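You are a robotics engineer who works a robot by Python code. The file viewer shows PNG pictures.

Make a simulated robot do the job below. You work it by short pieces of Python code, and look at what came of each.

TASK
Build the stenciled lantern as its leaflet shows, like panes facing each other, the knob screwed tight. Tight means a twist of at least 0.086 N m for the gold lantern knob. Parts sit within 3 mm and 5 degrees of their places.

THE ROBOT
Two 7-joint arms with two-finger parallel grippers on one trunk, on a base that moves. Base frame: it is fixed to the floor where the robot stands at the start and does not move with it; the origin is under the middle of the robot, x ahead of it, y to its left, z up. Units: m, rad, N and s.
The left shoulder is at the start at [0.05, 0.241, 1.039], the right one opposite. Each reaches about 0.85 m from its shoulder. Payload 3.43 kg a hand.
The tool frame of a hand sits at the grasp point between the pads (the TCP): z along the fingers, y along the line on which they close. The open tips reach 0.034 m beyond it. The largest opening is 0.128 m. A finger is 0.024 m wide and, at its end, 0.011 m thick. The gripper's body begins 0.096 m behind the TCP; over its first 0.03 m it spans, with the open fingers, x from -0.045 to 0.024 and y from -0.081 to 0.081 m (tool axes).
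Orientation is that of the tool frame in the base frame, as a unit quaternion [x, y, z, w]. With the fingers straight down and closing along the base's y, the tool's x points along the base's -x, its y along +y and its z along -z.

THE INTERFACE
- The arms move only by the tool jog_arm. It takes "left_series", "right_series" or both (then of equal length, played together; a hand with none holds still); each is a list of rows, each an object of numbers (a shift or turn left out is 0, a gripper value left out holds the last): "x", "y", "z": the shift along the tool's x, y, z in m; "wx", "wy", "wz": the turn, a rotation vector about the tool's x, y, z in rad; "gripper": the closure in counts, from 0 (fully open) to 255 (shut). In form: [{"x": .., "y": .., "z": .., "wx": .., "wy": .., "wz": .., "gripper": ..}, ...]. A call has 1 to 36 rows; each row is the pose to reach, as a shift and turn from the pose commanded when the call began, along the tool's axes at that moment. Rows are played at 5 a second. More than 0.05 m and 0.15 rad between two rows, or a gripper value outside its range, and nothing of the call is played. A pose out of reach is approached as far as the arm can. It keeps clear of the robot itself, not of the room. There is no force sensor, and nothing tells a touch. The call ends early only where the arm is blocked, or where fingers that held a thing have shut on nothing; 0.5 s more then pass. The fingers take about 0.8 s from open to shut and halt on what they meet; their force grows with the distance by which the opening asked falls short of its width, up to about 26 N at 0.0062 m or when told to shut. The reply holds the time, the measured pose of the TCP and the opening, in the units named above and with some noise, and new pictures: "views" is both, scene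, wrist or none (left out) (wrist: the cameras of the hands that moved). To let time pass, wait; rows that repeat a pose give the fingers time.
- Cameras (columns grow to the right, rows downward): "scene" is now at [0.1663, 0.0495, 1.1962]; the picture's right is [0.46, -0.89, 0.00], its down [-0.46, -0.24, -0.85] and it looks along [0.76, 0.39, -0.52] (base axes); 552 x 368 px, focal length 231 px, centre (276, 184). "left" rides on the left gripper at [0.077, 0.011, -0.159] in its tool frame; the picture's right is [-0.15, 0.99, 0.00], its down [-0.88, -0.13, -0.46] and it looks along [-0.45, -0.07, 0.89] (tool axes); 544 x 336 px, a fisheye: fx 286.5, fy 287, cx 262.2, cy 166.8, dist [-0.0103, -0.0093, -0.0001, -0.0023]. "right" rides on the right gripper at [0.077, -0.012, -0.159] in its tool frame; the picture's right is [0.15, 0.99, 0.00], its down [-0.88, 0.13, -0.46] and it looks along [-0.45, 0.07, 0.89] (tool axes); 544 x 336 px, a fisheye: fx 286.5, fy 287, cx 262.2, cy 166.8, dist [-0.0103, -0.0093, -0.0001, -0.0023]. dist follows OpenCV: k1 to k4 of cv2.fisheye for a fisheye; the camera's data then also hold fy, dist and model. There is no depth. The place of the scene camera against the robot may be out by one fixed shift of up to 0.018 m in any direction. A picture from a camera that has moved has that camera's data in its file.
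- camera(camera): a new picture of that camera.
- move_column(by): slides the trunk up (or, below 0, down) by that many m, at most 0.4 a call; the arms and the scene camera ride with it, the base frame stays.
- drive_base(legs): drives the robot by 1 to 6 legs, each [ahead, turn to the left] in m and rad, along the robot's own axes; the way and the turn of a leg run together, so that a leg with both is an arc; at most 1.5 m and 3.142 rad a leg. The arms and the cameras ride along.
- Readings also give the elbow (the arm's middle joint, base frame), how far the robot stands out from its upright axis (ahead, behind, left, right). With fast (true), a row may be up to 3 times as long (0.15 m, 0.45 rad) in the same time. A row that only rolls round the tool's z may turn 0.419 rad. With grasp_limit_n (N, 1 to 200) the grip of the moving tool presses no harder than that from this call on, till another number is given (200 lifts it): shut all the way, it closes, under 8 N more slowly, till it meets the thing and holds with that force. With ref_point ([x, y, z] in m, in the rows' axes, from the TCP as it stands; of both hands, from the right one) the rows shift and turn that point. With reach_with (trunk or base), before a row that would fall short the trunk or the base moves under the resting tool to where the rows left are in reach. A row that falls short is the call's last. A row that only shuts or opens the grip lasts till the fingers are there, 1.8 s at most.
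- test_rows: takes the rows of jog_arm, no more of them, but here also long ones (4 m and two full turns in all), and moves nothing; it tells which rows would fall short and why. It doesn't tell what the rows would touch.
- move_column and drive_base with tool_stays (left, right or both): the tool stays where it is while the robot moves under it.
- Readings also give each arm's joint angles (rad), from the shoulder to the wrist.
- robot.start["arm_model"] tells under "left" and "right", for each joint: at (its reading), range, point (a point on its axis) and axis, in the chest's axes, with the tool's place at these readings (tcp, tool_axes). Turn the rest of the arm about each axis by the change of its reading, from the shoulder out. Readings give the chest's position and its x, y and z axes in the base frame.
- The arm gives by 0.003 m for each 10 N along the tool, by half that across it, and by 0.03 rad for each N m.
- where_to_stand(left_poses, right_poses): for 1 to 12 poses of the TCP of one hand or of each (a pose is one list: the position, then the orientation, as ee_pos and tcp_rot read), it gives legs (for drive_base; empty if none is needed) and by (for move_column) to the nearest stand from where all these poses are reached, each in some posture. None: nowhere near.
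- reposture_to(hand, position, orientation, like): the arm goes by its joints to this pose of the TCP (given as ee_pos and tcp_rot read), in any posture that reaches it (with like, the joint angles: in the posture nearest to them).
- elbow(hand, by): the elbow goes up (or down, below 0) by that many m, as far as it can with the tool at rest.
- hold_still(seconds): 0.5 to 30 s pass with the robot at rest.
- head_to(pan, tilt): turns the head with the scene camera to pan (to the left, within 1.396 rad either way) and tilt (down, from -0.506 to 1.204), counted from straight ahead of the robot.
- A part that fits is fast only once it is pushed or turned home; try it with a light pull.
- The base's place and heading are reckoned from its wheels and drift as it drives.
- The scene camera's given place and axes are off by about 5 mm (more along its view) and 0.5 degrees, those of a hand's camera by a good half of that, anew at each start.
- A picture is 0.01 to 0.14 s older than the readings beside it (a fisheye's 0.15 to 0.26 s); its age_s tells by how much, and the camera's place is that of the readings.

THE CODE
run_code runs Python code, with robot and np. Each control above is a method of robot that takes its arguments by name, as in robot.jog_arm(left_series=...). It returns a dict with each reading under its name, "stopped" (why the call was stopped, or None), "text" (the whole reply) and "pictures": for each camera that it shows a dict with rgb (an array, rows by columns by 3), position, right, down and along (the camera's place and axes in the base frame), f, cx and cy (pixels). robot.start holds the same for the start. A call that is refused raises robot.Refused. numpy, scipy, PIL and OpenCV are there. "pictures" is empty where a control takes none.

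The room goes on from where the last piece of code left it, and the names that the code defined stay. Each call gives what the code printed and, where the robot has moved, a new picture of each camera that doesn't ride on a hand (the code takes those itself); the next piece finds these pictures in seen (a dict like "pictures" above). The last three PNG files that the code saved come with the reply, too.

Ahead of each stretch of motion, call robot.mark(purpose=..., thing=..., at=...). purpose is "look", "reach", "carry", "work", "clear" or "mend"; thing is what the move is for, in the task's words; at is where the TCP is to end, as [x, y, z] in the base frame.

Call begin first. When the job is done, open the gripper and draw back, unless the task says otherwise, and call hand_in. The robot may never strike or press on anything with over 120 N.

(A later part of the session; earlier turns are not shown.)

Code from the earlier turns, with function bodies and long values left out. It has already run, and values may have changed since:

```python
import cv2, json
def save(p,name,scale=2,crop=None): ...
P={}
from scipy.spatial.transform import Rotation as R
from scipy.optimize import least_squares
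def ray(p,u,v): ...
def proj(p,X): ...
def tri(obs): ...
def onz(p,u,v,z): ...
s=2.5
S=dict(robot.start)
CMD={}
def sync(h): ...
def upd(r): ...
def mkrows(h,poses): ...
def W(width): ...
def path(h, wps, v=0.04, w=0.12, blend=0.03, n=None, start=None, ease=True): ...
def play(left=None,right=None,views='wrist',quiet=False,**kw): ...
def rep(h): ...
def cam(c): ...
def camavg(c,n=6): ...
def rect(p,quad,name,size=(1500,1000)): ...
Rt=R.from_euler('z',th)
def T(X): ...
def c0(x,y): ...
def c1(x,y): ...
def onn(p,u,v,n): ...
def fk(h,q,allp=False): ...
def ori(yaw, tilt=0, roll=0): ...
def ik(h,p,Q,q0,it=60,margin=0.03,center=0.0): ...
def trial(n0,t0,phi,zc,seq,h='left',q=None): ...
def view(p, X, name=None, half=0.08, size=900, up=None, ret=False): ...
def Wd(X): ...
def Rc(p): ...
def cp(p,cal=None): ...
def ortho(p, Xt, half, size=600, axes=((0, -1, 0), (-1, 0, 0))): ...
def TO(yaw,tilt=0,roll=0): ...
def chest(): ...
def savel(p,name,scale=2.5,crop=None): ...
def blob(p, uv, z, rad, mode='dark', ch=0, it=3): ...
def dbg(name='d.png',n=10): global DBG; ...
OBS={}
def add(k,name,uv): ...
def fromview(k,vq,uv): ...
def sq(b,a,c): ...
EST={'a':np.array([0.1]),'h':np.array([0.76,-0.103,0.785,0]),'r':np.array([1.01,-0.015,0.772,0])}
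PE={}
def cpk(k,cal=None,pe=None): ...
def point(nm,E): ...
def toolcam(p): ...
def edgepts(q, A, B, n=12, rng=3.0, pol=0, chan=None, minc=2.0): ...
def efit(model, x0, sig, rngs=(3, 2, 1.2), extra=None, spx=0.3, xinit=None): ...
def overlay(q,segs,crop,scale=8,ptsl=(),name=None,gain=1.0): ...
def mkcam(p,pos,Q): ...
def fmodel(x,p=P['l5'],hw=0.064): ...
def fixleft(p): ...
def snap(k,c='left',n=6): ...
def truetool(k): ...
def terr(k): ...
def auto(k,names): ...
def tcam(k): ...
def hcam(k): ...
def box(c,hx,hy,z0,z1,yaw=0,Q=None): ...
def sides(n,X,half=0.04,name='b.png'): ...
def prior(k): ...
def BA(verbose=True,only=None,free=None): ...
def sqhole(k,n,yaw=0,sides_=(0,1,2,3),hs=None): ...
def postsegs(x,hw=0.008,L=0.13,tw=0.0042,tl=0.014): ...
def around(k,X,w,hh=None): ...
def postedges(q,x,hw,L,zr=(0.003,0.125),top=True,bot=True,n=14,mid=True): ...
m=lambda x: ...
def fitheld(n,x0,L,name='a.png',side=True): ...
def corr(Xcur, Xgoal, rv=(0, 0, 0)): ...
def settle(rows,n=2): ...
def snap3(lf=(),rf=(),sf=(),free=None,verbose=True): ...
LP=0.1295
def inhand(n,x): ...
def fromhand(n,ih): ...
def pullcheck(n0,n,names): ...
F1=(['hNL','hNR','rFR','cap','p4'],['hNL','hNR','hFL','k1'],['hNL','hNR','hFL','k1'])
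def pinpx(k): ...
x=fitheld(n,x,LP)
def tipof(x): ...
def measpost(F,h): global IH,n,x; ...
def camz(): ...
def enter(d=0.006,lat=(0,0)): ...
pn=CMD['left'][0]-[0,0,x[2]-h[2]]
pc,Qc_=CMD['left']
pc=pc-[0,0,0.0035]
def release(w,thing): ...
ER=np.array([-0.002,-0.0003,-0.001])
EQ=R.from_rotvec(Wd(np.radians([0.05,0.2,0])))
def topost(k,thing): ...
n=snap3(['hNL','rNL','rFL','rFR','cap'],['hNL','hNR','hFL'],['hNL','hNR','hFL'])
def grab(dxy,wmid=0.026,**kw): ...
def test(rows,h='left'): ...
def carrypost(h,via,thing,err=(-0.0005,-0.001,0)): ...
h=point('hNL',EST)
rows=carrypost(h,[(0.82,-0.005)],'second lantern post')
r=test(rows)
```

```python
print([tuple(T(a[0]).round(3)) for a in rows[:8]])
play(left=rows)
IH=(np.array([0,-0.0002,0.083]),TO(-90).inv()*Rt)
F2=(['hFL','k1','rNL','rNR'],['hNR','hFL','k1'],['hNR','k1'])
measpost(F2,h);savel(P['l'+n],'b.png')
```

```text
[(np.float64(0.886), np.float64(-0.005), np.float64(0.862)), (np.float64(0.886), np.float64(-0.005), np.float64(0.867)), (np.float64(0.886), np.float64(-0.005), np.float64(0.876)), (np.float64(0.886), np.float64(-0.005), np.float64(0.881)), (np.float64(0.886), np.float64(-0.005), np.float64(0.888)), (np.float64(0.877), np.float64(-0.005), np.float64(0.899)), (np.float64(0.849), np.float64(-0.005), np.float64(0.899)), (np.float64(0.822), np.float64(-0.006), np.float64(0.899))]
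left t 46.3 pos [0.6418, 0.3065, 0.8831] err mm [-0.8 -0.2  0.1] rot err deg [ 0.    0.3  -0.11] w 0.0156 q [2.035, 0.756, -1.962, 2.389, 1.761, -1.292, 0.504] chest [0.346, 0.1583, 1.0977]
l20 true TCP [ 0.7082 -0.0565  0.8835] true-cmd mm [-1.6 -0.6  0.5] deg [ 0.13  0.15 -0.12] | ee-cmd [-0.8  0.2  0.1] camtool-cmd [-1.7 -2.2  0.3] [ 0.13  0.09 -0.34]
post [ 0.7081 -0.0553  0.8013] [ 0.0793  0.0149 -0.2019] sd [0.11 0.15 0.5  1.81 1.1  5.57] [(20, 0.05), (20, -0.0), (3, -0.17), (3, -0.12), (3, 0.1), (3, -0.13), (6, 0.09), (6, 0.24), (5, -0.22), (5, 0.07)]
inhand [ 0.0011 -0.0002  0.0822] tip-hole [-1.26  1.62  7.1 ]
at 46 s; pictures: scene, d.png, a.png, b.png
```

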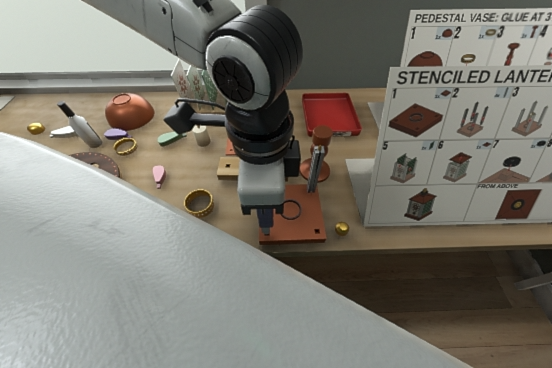

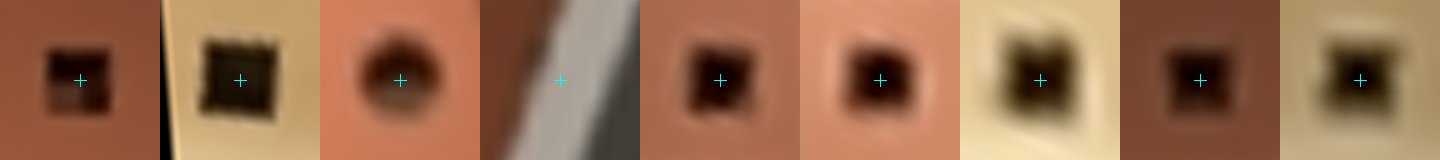

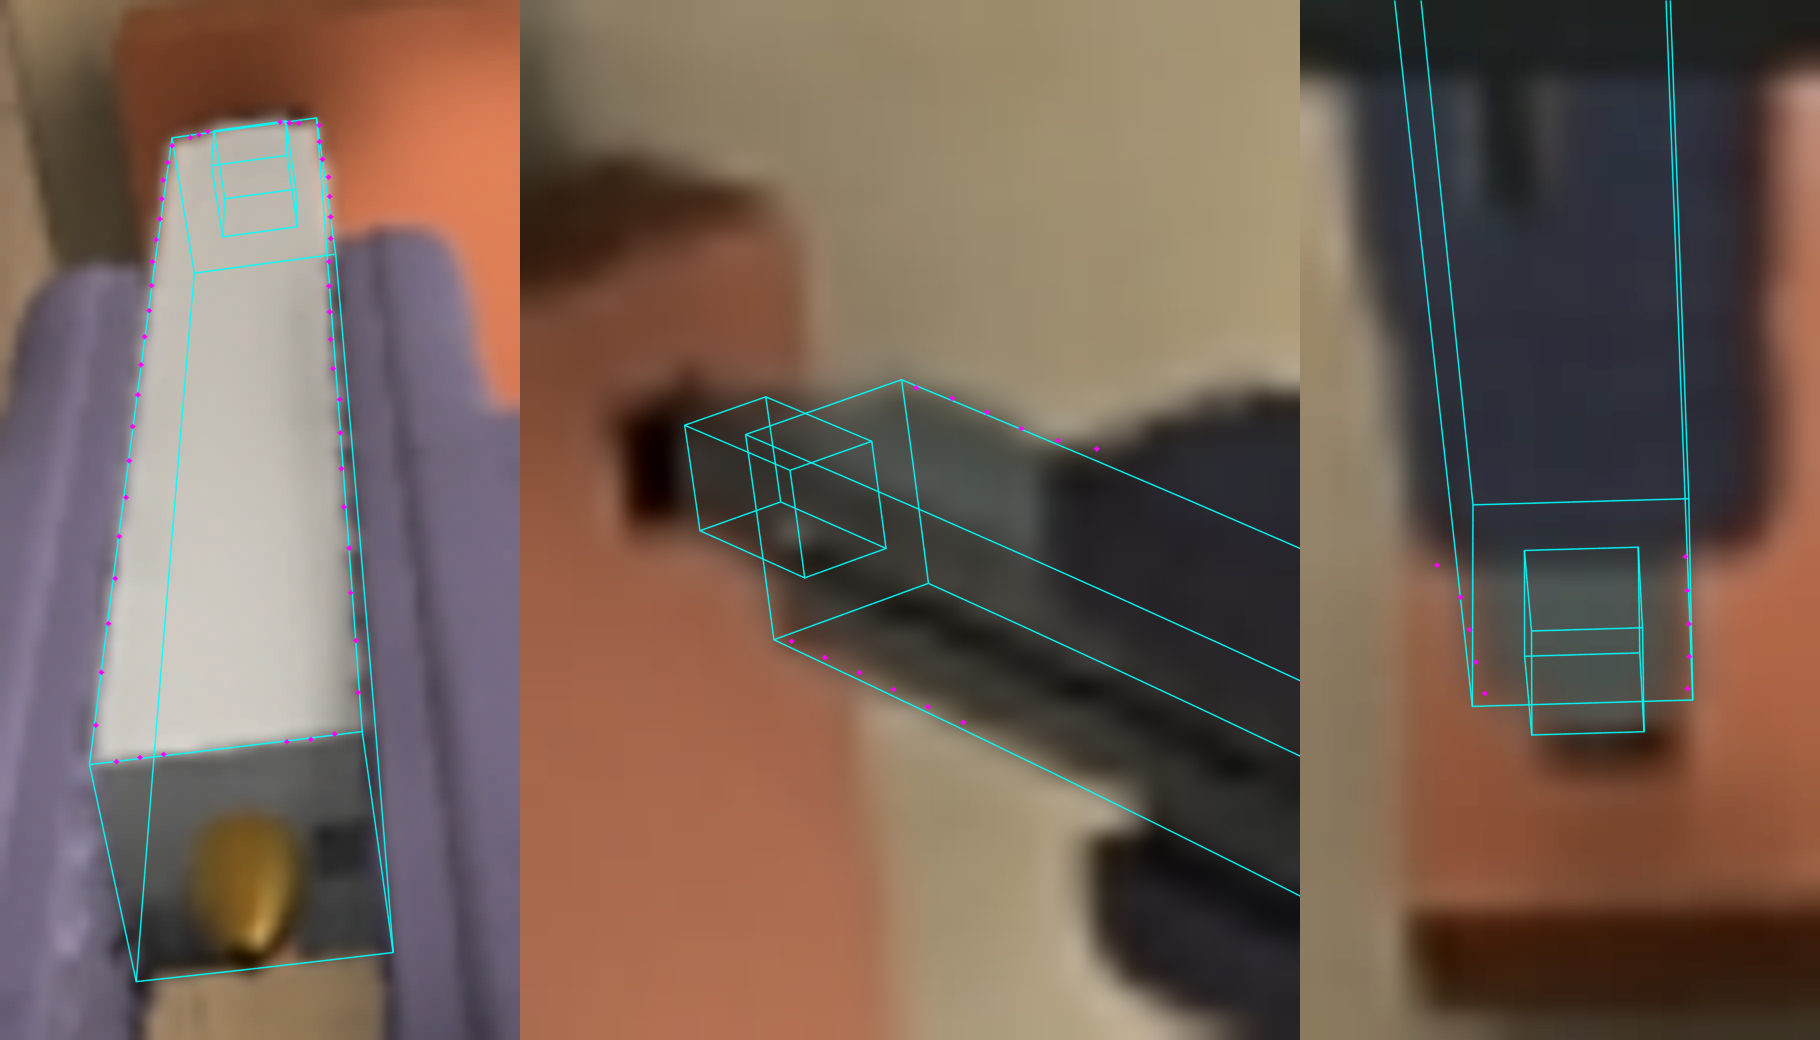

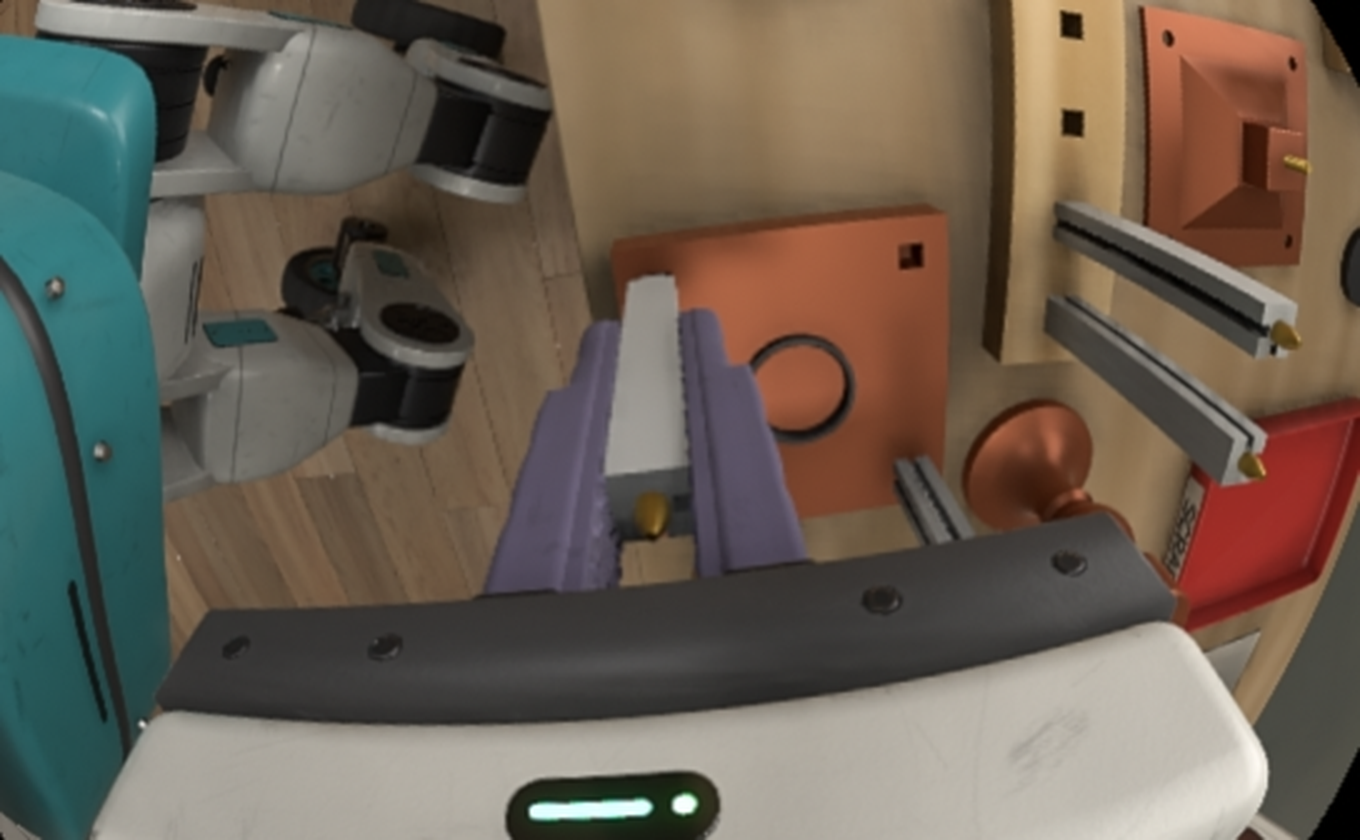

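```python
BH=[0.066]
def colat(q,uv):
    return cv2.remap(q['rgb'].astype(np.float32),(uv[:,0]-.5).astype(np.float32)[None],(uv[:,1]-.5).astype(np.float32)[None],cv2.INTER_LINEAR)[0]
def baseedges(q,rng,b,bh):
    out=[]
    for c1_,c2_ in(('FL','FR'),('FR','NR'),('NR','NL'),('NL','FL')):
        A,B=sq(b,2*bh,c1_),sq(b,2*bh,c2_);fr,uv,nr=edgepts(q,A+.04*(B-A),A+.96*(B-A),n=24,rng=rng)
        if not len(fr): continue
        fr=.04+.92*fr;sg=np.sign(((proj(q,b[:3])-uv)*nr).sum(1))[:,None];ok=np.ones(len(fr),bool);tg=nr[:,::-1]*[1,-1]
        for t_ in(-2.5,2.5):
            ci=colat(q,uv+3*sg*nr+t_*tg);co=colat(q,uv-3*sg*nr+t_*tg)
            ok&=(ci[:,0]>1.4*ci[:,1])&(co[:,0]>1.25*co[:,2])
        if ok.any(): out.append((c1_,c2_,fr[ok],uv[ok],nr[ok]))
    return out
def refine(k,fitsize=False,show=None,movebase=False):
    nm=[n_ for kk,n_ in OBS if kk==k];x_=np.r_[PE.get(k,np.zeros(6)),0,0,0,0]
    def st(x_):
        PE[k]=x_[:6].copy();E=dict(EST);E['h']=EST['h']+[x_[7],x_[8],0,x_[9]];return tcam(k),E
    for rng in(3,1.3):
        q,E=st(x_);es=baseedges(q,rng,E['h'],BH[0]+x_[6])
        def f(x_,det=False):
            q,E=st(x_);res=[];d={}
            for n_ in nm: e=proj(q,point(n_,E))[0]-OBS[(k,n_)];d[n_]=e.round(1).tolist();res.append(e/{'h':0.12,'r':0.3,'k':0.25}.get(n_[0],0.45))
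            for a,b,fr,uv,nr in es:
                A,B=sq(E['h'],2*(BH[0]+x_[6]),a),sq(E['h'],2*(BH[0]+x_[6]),b);e=((proj(q,A+fr[:,None]*(B-A))-uv)*nr).sum(1);d[a+b]=(len(e),round(float(np.median(e)),2));res.append(e/0.5)
            if det: return d
            return np.concatenate(res+[x_[:6]/prior(k)/1.5,x_[6:7]/(0.002 if fitsize else 1e-6),x_[7:]/(np.array([.003,.003,.03]) if movebase else 1e-6)])
        x_=least_squares(f,x_,x_scale=1e-3,loss='soft_l1').x
    d=f(x_,True);print(k,(x_*1e3).round(1),d)
    if show: overlay(tcam(k),[],(0,0,544,336),2.5,[e[3] for e in es],show)
    return x_
OBS.pop(('l20','rNR'))
for k in('l10','l11','l18'): refine(k,True)
```

```text
l10 [-0.3 -0.  -0.3  0.1 -0.6  1.7  0.1  0.   0.   0. ] {'hNL': [0.0, -0.1], 'hNR': [-0.0, 0.1], 'hFL': [-0.1, 0.1], 'rNR': [0.0, 0.0], 'rFR': [0.0, -0.0], 'cap': [0.0, -0.0], 'p4': [0.1, -0.1], 'FLFR': (22, 0.04), 'FRNR': (15, -0.02), 'NRNL': (20, 0.06), 'NLFL': (10, -0.13)}
l11 [ 0.9 -0.1 -0.2 -1.4 -1.4  1.1  0.  -0.   0.  -0. ] {'hNL': [-0.0, -0.0], 'hNR': [0.1, 0.1], 'rFR': [-0.1, 0.1], 'cap': [0.0, 0.1], 'p4': [-0.1, -0.1], 'FLFR': (21, 0.07), 'FRNR': (15, -0.03), 'NRNL': (16, 0.01), 'NLFL': (12, -0.07)}
l18 [-0.6  0.2 -1.  -1.8  0.7 -0.4  0.1 -0.  -0.   0. ] {'hNL': [-0.1, -0.0], 'hNR': [-0.0, 0.0], 'rFR': [-0.2, -0.1], 'cap': [-0.0, -0.1], 'p4': [-0.3, 0.1], 'FLFR': (19, 0.04), 'FRNR': (15, -0.12), 'NRNL': (14, 1.14), 'NLFL': (8, -0.25)}
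at 46 s; pictures: none, as the robot has not moved
```

```python
refine('l20');x=fitheld(n,x,LP);IH=inhand(n,x);print((tipof(x)-h)*1e3)
EST['k2']=onz(tcam('l20'),*blob(P['l20'],(1073/s,124/s),0.7774,0.009),0.7774);print(EST['k2'])
def measpost(F,h):
    global IH,x,n
    n=snap3(*F,verbose=False);refine('l'+n);x=fitheld(n,fromhand(n,IH),LP);IH=inhand(n,x);print('inhand',IH[0],'tip-hole',((tipof(x)-h)*1e3).round(2))
def tomouth(h,F,dz=0.001):
    rv=-x[3:]+[0,0,EST['h'][3]];rv=np.where(abs(rv)>0.007,rv,0)
    play(left=settle(path('left',[corr(tipof(x),h+[0,0,dz],rv)],n=2)),quiet=True);measpost(F,h)
F2=(['hFL','k1','k2','rNL','rFL','p3','p4'],['hNR','hFL','k1'],['hNR','k1'])
tomouth(h,F2)
```

```text
l20 [-0.4  1.2 -0.1  0.6  1.8  3.4  0.  -0.   0.   0. ] {'hFL': [0.1, 0.0], 'k1': [-0.0, -0.4], 'rNL': [-0.2, -0.1], 'FLFR': (21, 0.08), 'FRNR': (8, -0.04), 'NRNL': (2, 0.17), 'NLFL': (23, 0.06)}
post [ 0.7082 -0.0553  0.8013] [ 0.1007  0.0496 -0.3231] sd [0.11 0.15 0.47 1.76 1.12 5.13] [(20, -0.01), (20, 0.04), (3, -0.17), (3, -0.1), (3, 0.12), (3, -0.12), (6, 0.15), (6, 0.29), (5, -0.21), (5, 0.06)]
[-1.1386  1.6267  7.0723]
[ 0.8875 -0.0058  0.7774]
l21 true TCP [ 0.7104 -0.0592  0.8777] true-cmd mm [-0.7 -1.6  0.8] deg [ 0.12  0.29 -0.08] | ee-cmd [ 0.  -1.5 -0. ] camtool-cmd [-0.6 -1.9 -1.2] [ 0.14  0.19 -0.14]
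l21 [ 0.1  0.3  1.4 -0.5  1.1  0.3  0.  -0.   0.   0. ] {'hFL': [0.1, 0.0], 'k1': [-0.1, -0.6], 'k2': [0.0, 0.1], 'rNL': [-0.1, -0.1], 'rFL': [-0.2, -0.1], 'p3': [0.6, -0.1], 'p4': [0.4, 1.2], 'FLFR': (21, 0.09), 'FRNR': (7, 0.08), 'NRNL': (4, 0.19), 'NLFL': (21, 0.08)}
post [ 0.7102 -0.0579  0.7952] [0.102  0.1103 0.0708] sd [0.1  0.14 0.47 1.78 1.08 4.69] [(20, 0.01), (20, 0.07), (3, -0.02), (3, -0.09), (3, 0.16), (3, -0.08), (6, 0.09), (6, 0.17), (5, -0.15), (5, 0.02)]
inhand [ 0.0012 -0.0002  0.082 ] tip-hole [ 0.83 -0.95  0.98]
at 47 s; pictures: scene, d.png, a.png
```

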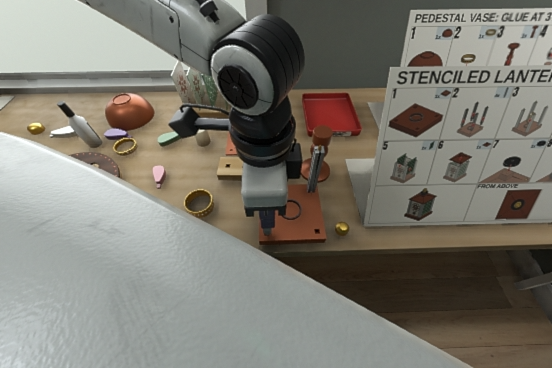

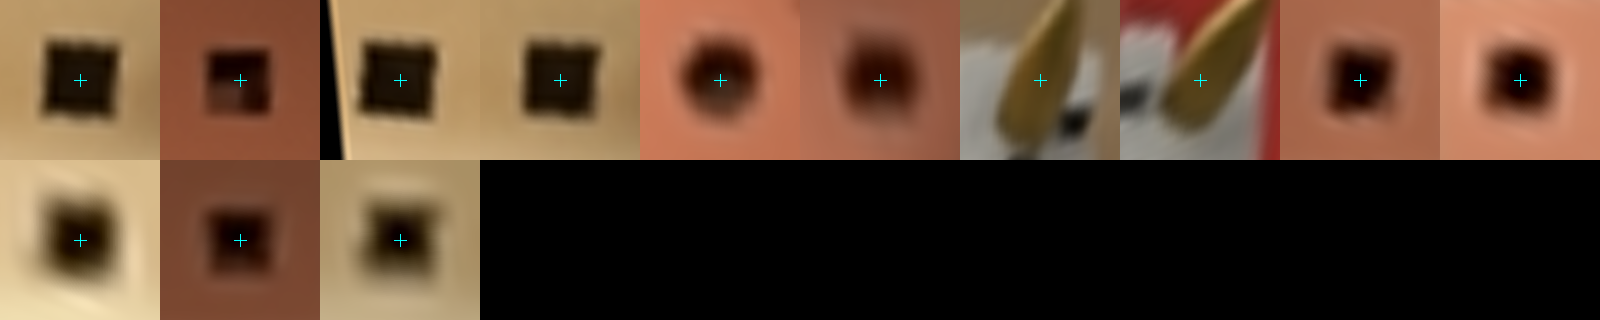

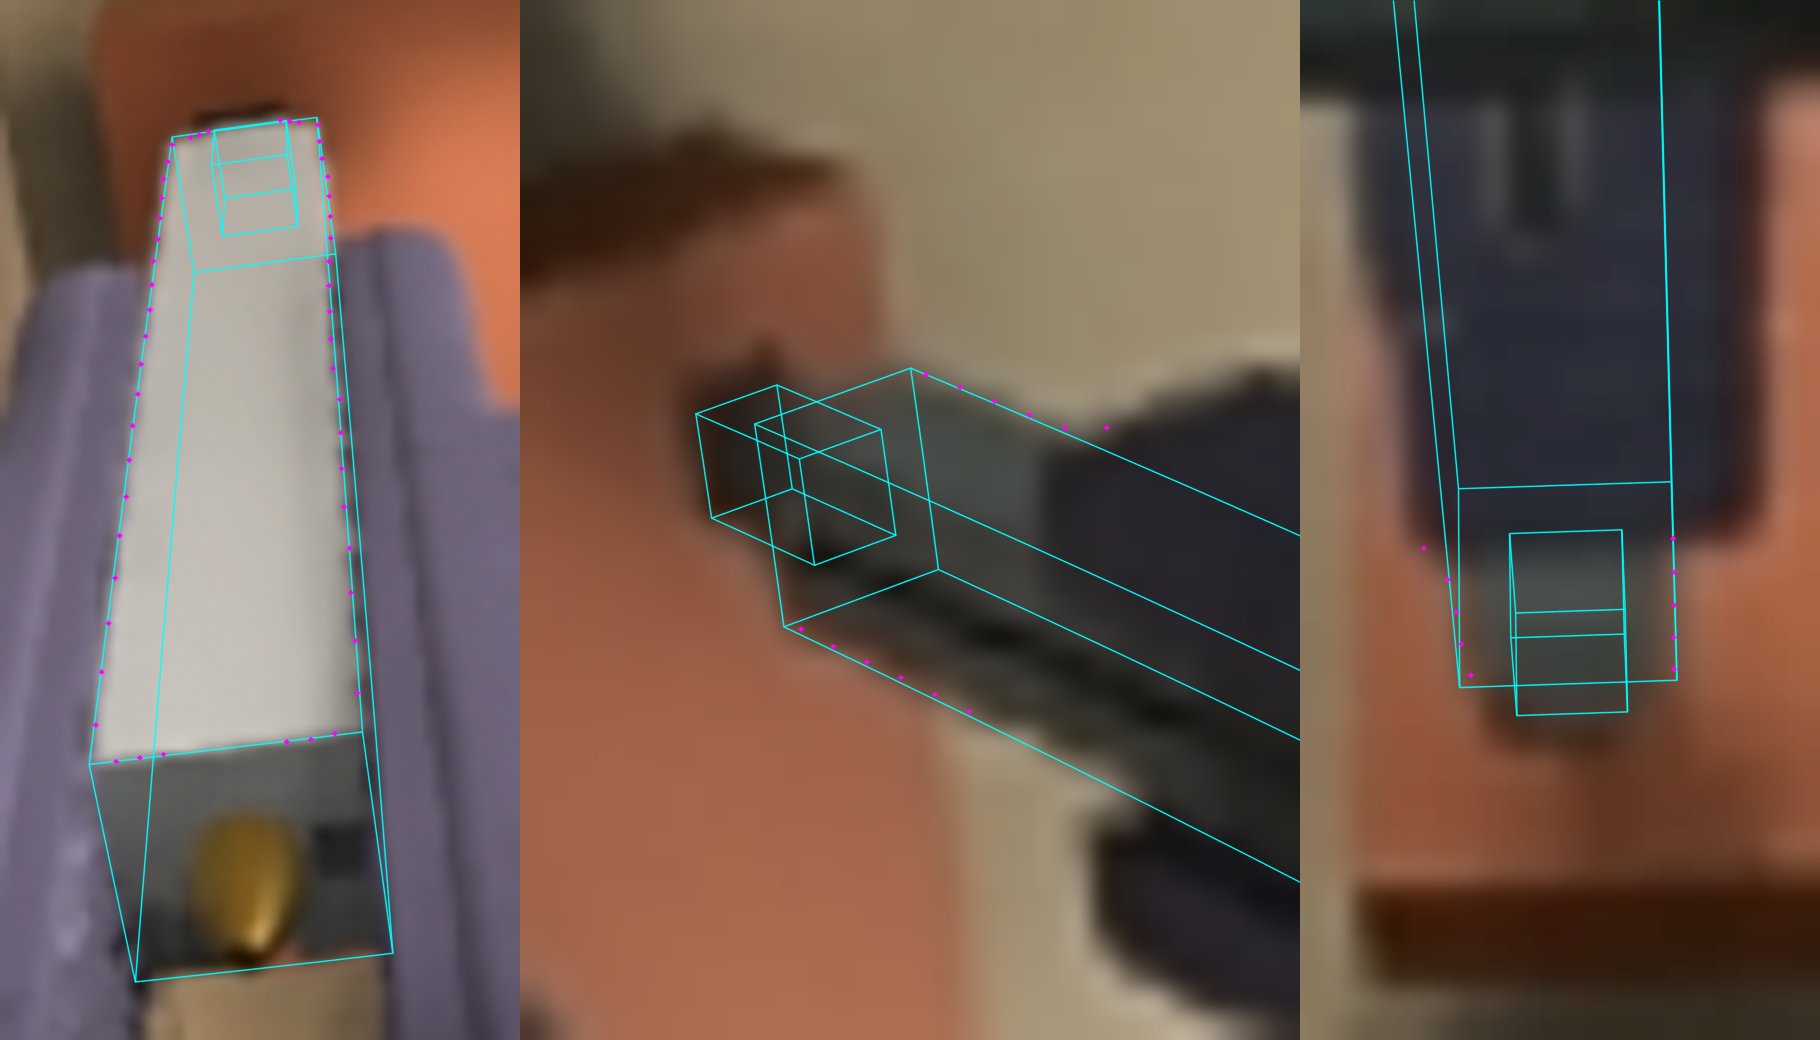

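```python
F2=(['hFL','k1','k2','rNL','rFL'],['hNR','hFL','k1'],['hNR','k1'])
def insert(h,F,thing):
    for i in range(3):
        e=tipof(x)-h
        if abs(e[:2]).max()<0.0006: break
        pc,Q=CMD['left'];play(left=settle([(pc-Wd([0.8*e[0],0.8*e[1],0]),Q,None)],1),quiet=True);measpost(F,h)
    else: return False
    pn=CMD['left'][0]-[0,0,x[2]-h[2]+0.001];robot.mark(purpose='work',thing=thing,at=pn.tolist())
    if not enter(min(0.007,e[2]+0.0045)): return False
    play(left=settle(path('left',[(pn-[0,0,0.004],)],v=0.005),1));measpost(F,h);print('shoulder-hole',(x[:3]-h)*1e3);return True
print(insert(h,F2,'second lantern post'))
```

```text
l22 true TCP [ 0.7105 -0.0593  0.8764] true-cmd mm [ 0.2 -2.5 -0.6] deg [ 0.11  0.15 -0.03] | ee-cmd [ 0.4 -1.9  1. ] camtool-cmd [-1.2 -2.7 -1.6] [ 0.15  0.16 -0.16]
l22 [ 0.8  0.9  0.9 -0.5 -0.7  1.5  0.  -0.   0.   0. ] {'hFL': [0.1, 0.0], 'k1': [0.0, -0.7], 'k2': [0.1, 0.0], 'rNL': [-0.1, -0.1], 'rFL': [-0.2, -0.1], 'FLFR': (21, 0.1), 'FRNR': (7, -0.1), 'NRNL': (4, 0.09), 'NLFL': (22, 0.08)}
post [ 0.7103 -0.058   0.7942] [0.0709 0.0127 0.0524] sd [0.11 0.15 0.48 1.76 1.09 4.76] [(20, 0.01), (20, 0.08), (3, -0.03), (3, -0.09), (3, 0.19), (3, -0.09), (6, 0.24), (6, 0.32), (4, -0.04), (5, -0.01)]
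inhand [ 0.0012 -0.0002  0.0821] tip-hole [ 0.94 -1.05 -0.02]
l23 true TCP [ 0.7095 -0.0582  0.8765] true-cmd mm [-0.1 -2.2 -0.5] deg [-0.01  0.2  -0.06] | ee-cmd [-0.2 -0.3 -1.6] camtool-cmd [-0.1 -0.8 -2.5] [ 0.14  0.14 -0.12]
l23 [ 0.7 -1.2  1.5 -1.4 -0.3  0.8  0.   0.   0.   0. ] {'hFL': [0.1, 0.1], 'k1': [0.1, -0.5], 'k2': [0.1, -0.0], 'rNL': [0.0, -0.1], 'rFL': [-0.2, -0.1], 'FLFR': (21, 0.11), 'FRNR': (7, -0.04), 'NRNL': (3, 0.13), 'NLFL': (23, 0.06)}
post [ 0.7093 -0.057   0.7946] [-0.0549  0.0684 -0.0396] sd [0.11 0.15 0.5  1.88 1.09 4.94] [(20, -0.03), (20, 0.12), (3, -0.15), (3, -0.1), (3, 0.26), (3, -0.09), (6, 0.14), (6, 0.25), (5, 0.1), (5, 0.08)]
inhand [ 0.0014 -0.0002  0.0814] tip-hole [-0.08 -0.06  0.4 ]
enter: asked 0.0048974335391490055 went 0.0042 0.004
left t 50.6 pos [0.644, 0.3058, 0.8622] err mm [ 1.6 -0.8  4.2] rot err deg [ 0.1   0.24 -0.11] w 0.0156 q [1.983, 0.74, -1.997, 2.388, 1.682, -1.264, 0.536] chest [0.3455, 0.1581, 1.0979]
l24 true TCP [ 0.7096 -0.0578  0.8627] true-cmd mm [-0.  -1.8  4.6] deg [ 0.18  0.15 -0.07] | ee-cmd [ 1.  -1.5  4.2] camtool-cmd [-0.3 -1.9  3.9] [ 0.23  0.13 -0.16]
l24 [ 0.1  0.2  0.1 -0.4 -0.8  1.3  0.  -0.   0.   0. ] {'hFL': [0.0, 0.1], 'k1': [-0.1, -0.6], 'k2': [0.1, 0.0], 'rNL': [-0.0, -0.1], 'rFL': [-0.0, -0.0], 'FLFR': (21, 0.02), 'FRNR': (10, -0.03), 'NRNL': (5, 0.18), 'NLFL': (23, -0.01)}
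post [ 0.7095 -0.0567  0.7803] [-0.0151  0.0023 -0.0776] sd [0.11 0.14 0.49 1.66 1.13 4.62] [(20, 0.01), (20, 0.04), (3, -0.01), (3, -0.07), (3, 0.09), (3, -0.07), (6, 0.08), (6, 0.14), (5, -0.09), (4, -0.06)]
inhand [ 0.0009 -0.0003  0.0818] tip-hole [  0.16   0.21 -13.9 ]
shoulder-hole [ 0.1633  0.217  -0.3963]
True
at 51 s; pictures: scene, d.png, a.png
```

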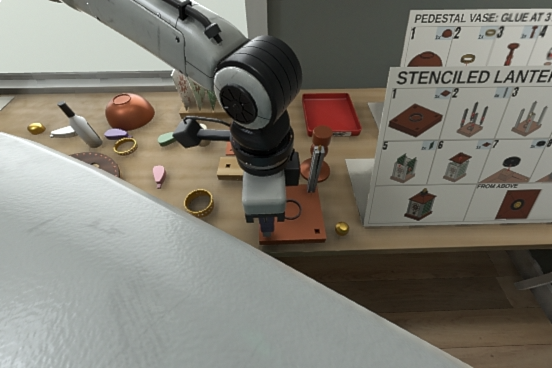

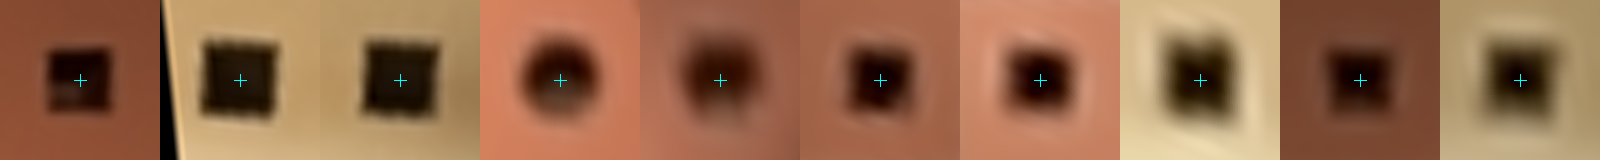

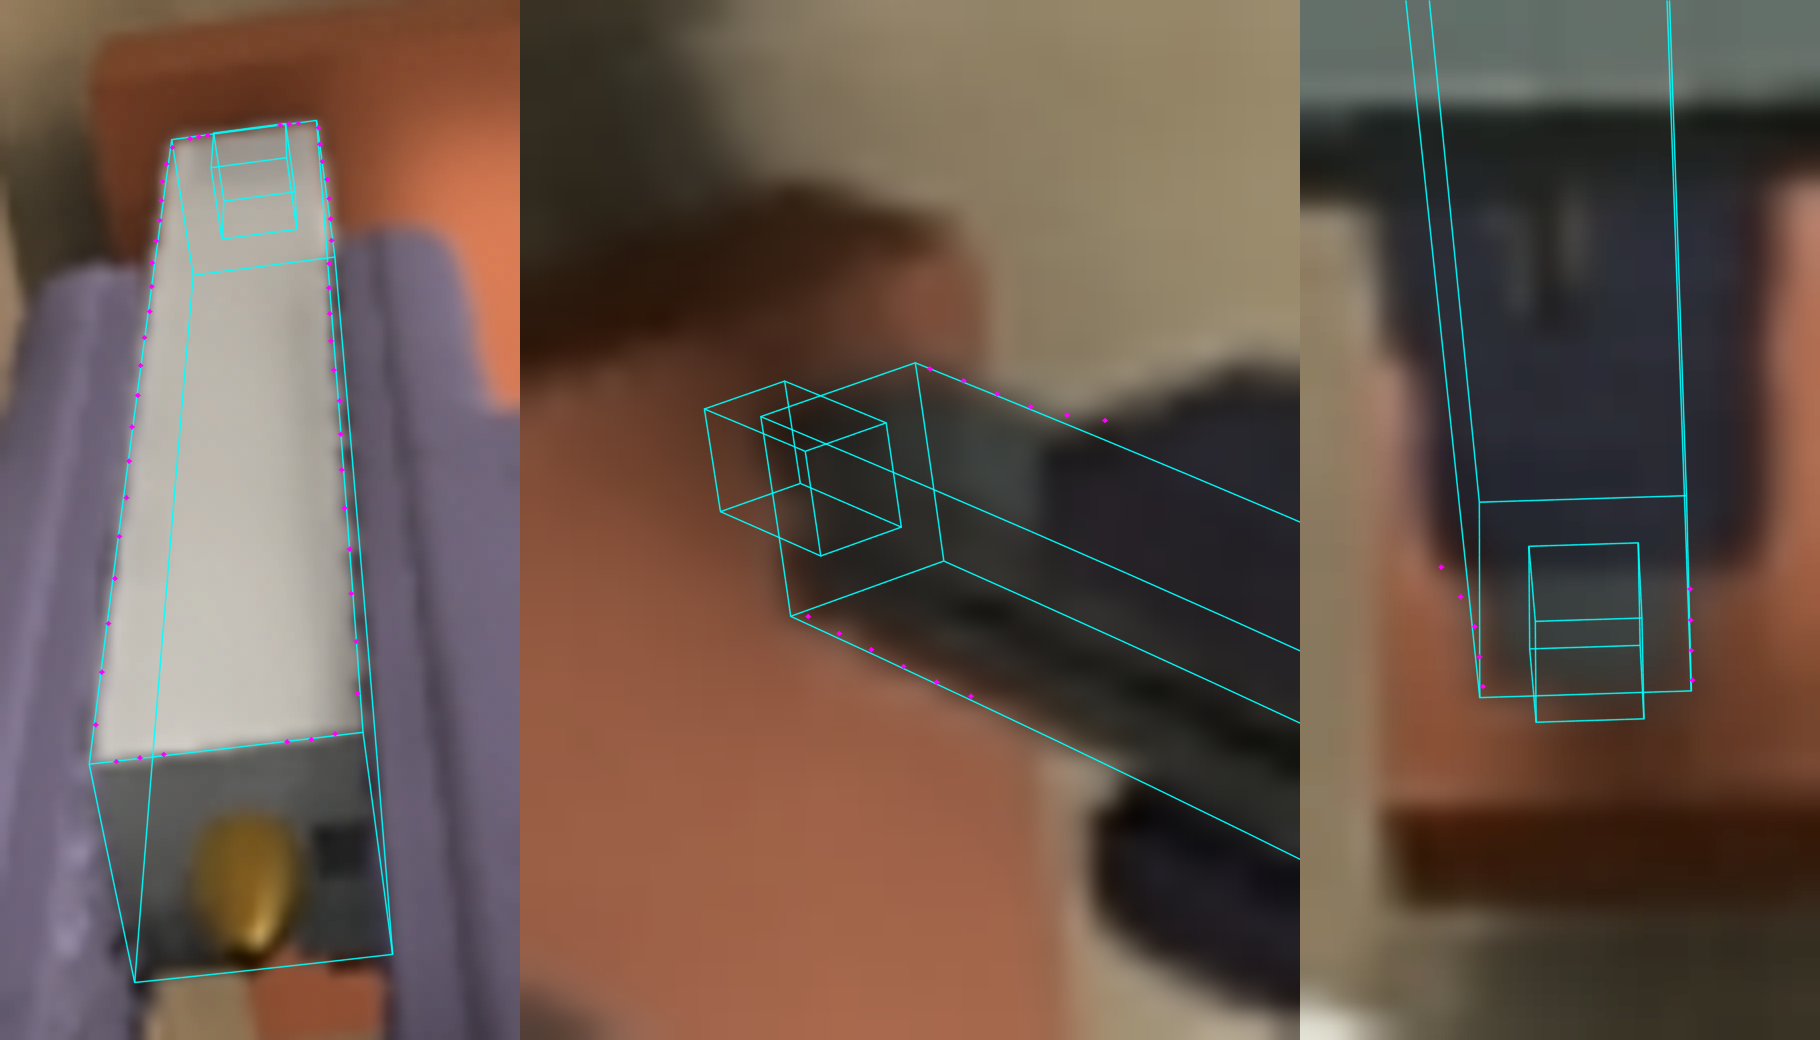

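```python
def release(w,thing,up=0.0035):
    pc,Q=CMD['left'];pc=pc+[0,0,up];robot.mark(purpose='clear',thing=thing,at=pc.tolist());play(left=[(pc,Q,None),(pc,Q,W(w))],quiet=True)
ER=np.array([-0.0003,-0.0003,-0.0005]);EQ=R.from_rotvec(Wd(np.radians([0.05,0.1,-0.1])))
def topost(k,thing):
    pc=CMD['left'][0];tg=Wd(np.r_[EST[k][:2],0.859]-ER);Qg=EQ.inv()*TO(-93.3)
    robot.mark(purpose='reach',thing=thing,at=tg.tolist())
    rows=settle(path('left',[(np.r_[pc[:2],0.99],),(np.r_[tg[:2],0.99],Qg),(tg,)],v=0.035,blend=0.022),1)
    if 'every row' in test(rows)['text']: play(left=rows)
release(0.032,'second lantern post');topost('p3','third lantern post')
n=snap3(['k1','k2','rNL','rFL','rFR','rNR','cap'],['hNR','k1'],['hNR','hFL','k1'])
print('TCP-post',(T(truetool('l'+n)[0])-EST['p3'])*1e3)
savel(P['l'+n],'a.png')
```

```text
TEST every row is in reach
left t 54.9 pos [0.7907, 0.4032, 0.8601] err mm [1.7 0.8 0.6] rot err deg [-0.03 -0.14 -0.01] w 0.0315 q [1.895, 0.902, -1.993, 1.888, 1.709, -1.353, -0.162] chest [0.346, 0.1583, 1.0981]
cost 25.2 37
l25 7 rms px 0.26 [ 0.7  0.2 -0.8 -1.4  0.8  0.2]
r25 2 rms px 0.08 [ 0.4  0.3  0.3  2.  -1.4 -1.4]
s25 3 rms px 0.09 [-0.  -0.   0.   0.1  0.  -0.3]
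l25 true TCP [ 0.8858 -0.0476  0.8583] true-cmd mm [ 1.3 -1.3 -1.2] deg [-0.03 -0.15 -0.16] | ee-cmd [ 1.8 -0.2  0.6] camtool-cmd [ 0.9 -1.  -0.4] [ 0.02 -0.23 -0.17]
TCP-post [  1.6234  -0.9601 -52.9264]
at 55 s; pictures: scene, d.png, a.png
```

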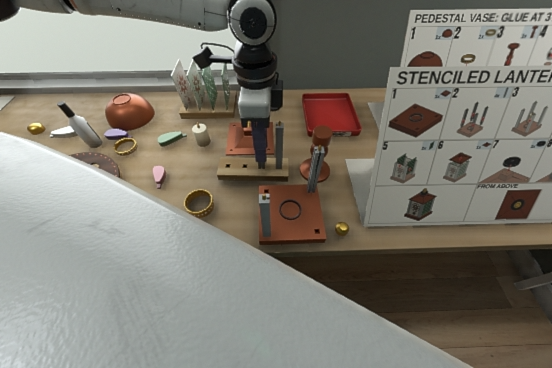

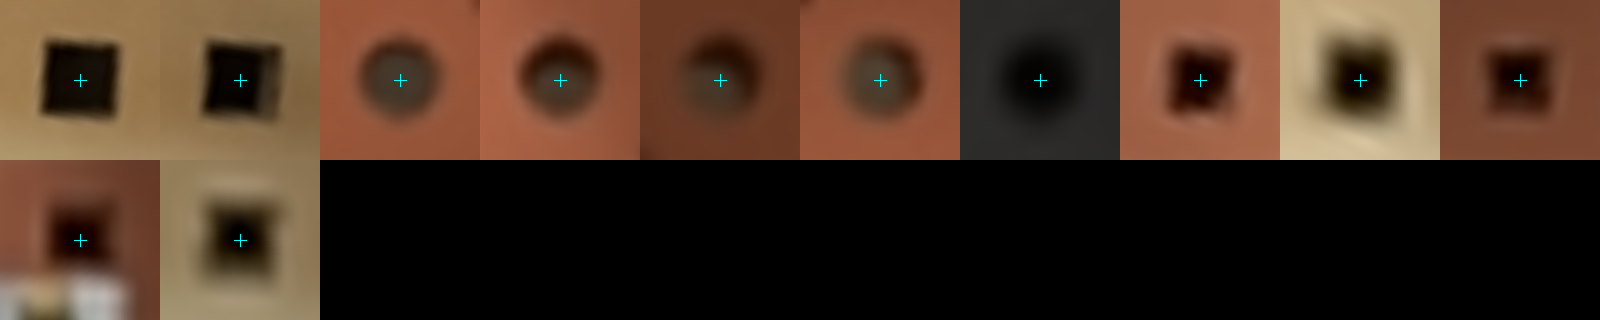

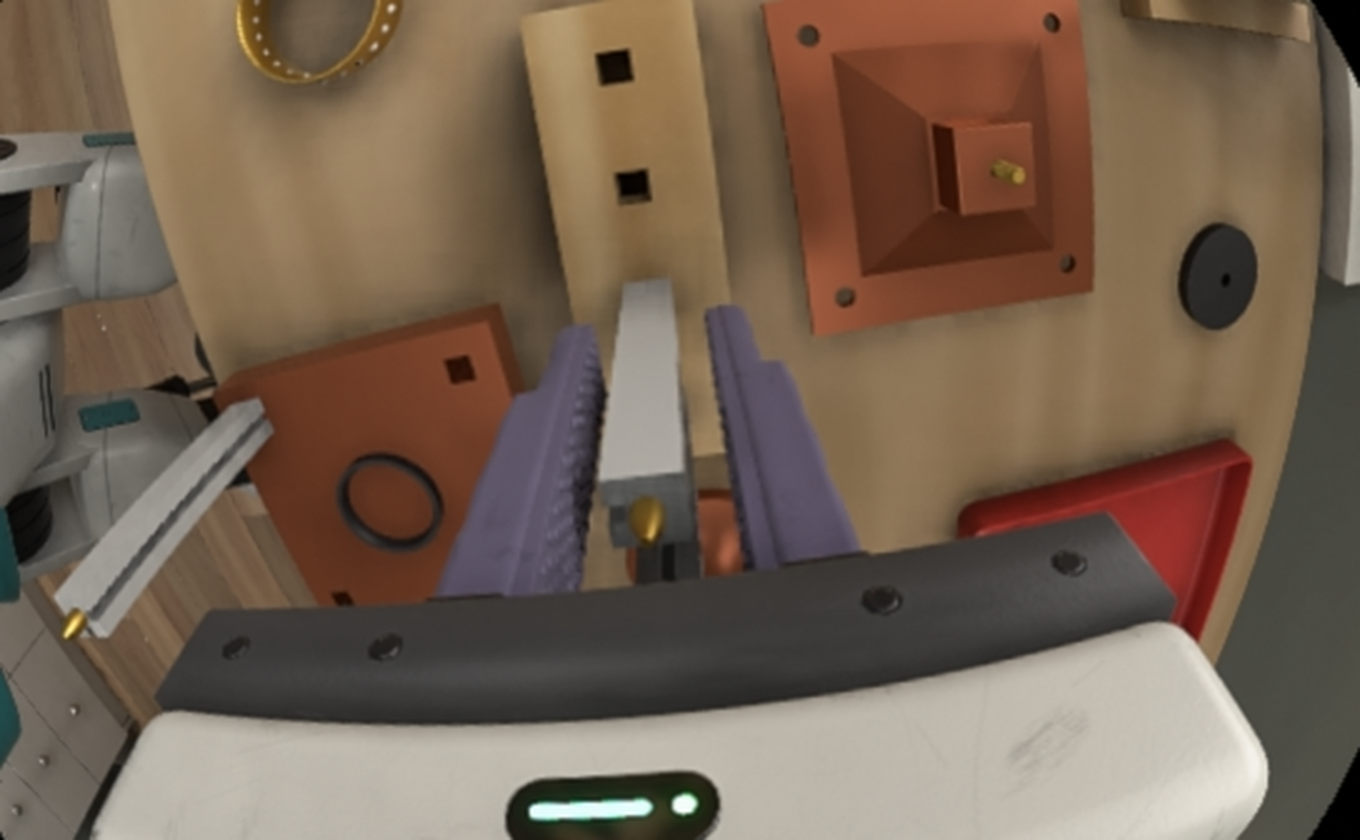

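```python
EST['k1']=onz(tcam('l'+n),*OBS[('l'+n,'k1')],0.7774)*0.5+EST['k1']*0.5
grab(-(T(truetool('l'+n)[0])-EST['p3']))
h=point('hFL',EST);rows=carrypost(h,[],'third lantern post',err=(-0.001,-0.0005,0.002));play(left=rows)
IH=(np.array([0,-0.0002,0.0815]),TO(-90).inv()*Rt)
F3=(['k2','rNL','rFL','hNR'],['hNR','k1'],['hNR','k1'])
measpost(F3,h);savel(P['l'+n],'b.png')
```

```text
left t 55.8 pos [0.7872, 0.4038, 0.8594] err mm [ 0.1  1.3 -0.1] rot err deg [-0.03 -0.14 -0.01] w 0.0156 q [1.895, 0.911, -1.995, 1.901, 1.703, -1.353, -0.157] chest [0.346, 0.1583, 1.098]
left t 58.3 pos [0.7298, 0.3552, 0.8814] err mm [-0.1 -1.6  0.9] rot err deg [-0.21  0.23 -0.06] w 0.0156 q [1.96, 0.874, -1.958, 2.115, 1.742, -1.372, 0.141] chest [0.346, 0.1582, 1.0978]
l26 true TCP [ 0.8102 -0.058   0.8819] true-cmd mm [-0.3 -1.7  1.4] deg [-0.15  0.33 -0.32] | ee-cmd [-0.8 -1.3  0.9] camtool-cmd [-0.9 -2.6  0.4] [-0.12  0.15 -0.4 ]
l26 [-0.3  0.2  0.8  0.2  2.   3.   0.   0.   0.  -0. ] {'k2': [1.1, -0.2], 'rFL': [-0.1, -0.0], 'hNR': [0.0, -0.0], 'FLFR': (5, 0.07), 'FRNR': (3, -0.07), 'NRNL': (16, -0.03), 'NLFL': (15, 0.04)}
post [ 0.809  -0.0597  0.7995] [1.0615 0.0091 0.013 ] sd [0.11 0.24 0.82 5.04 1.3  5.03] [(20, 0.01), (20, -0.02), (3, 0.11), (0, None), (3, 0.07), (0, None), (4, -0.82), (6, 0.66), (5, -0.36), (5, 0.09)]
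inhand [-0.0011 -0.0003  0.0821] tip-hole [-0.47 -2.65  5.35]
at 58 s; pictures: scene, d.png, a.png, b.png
```

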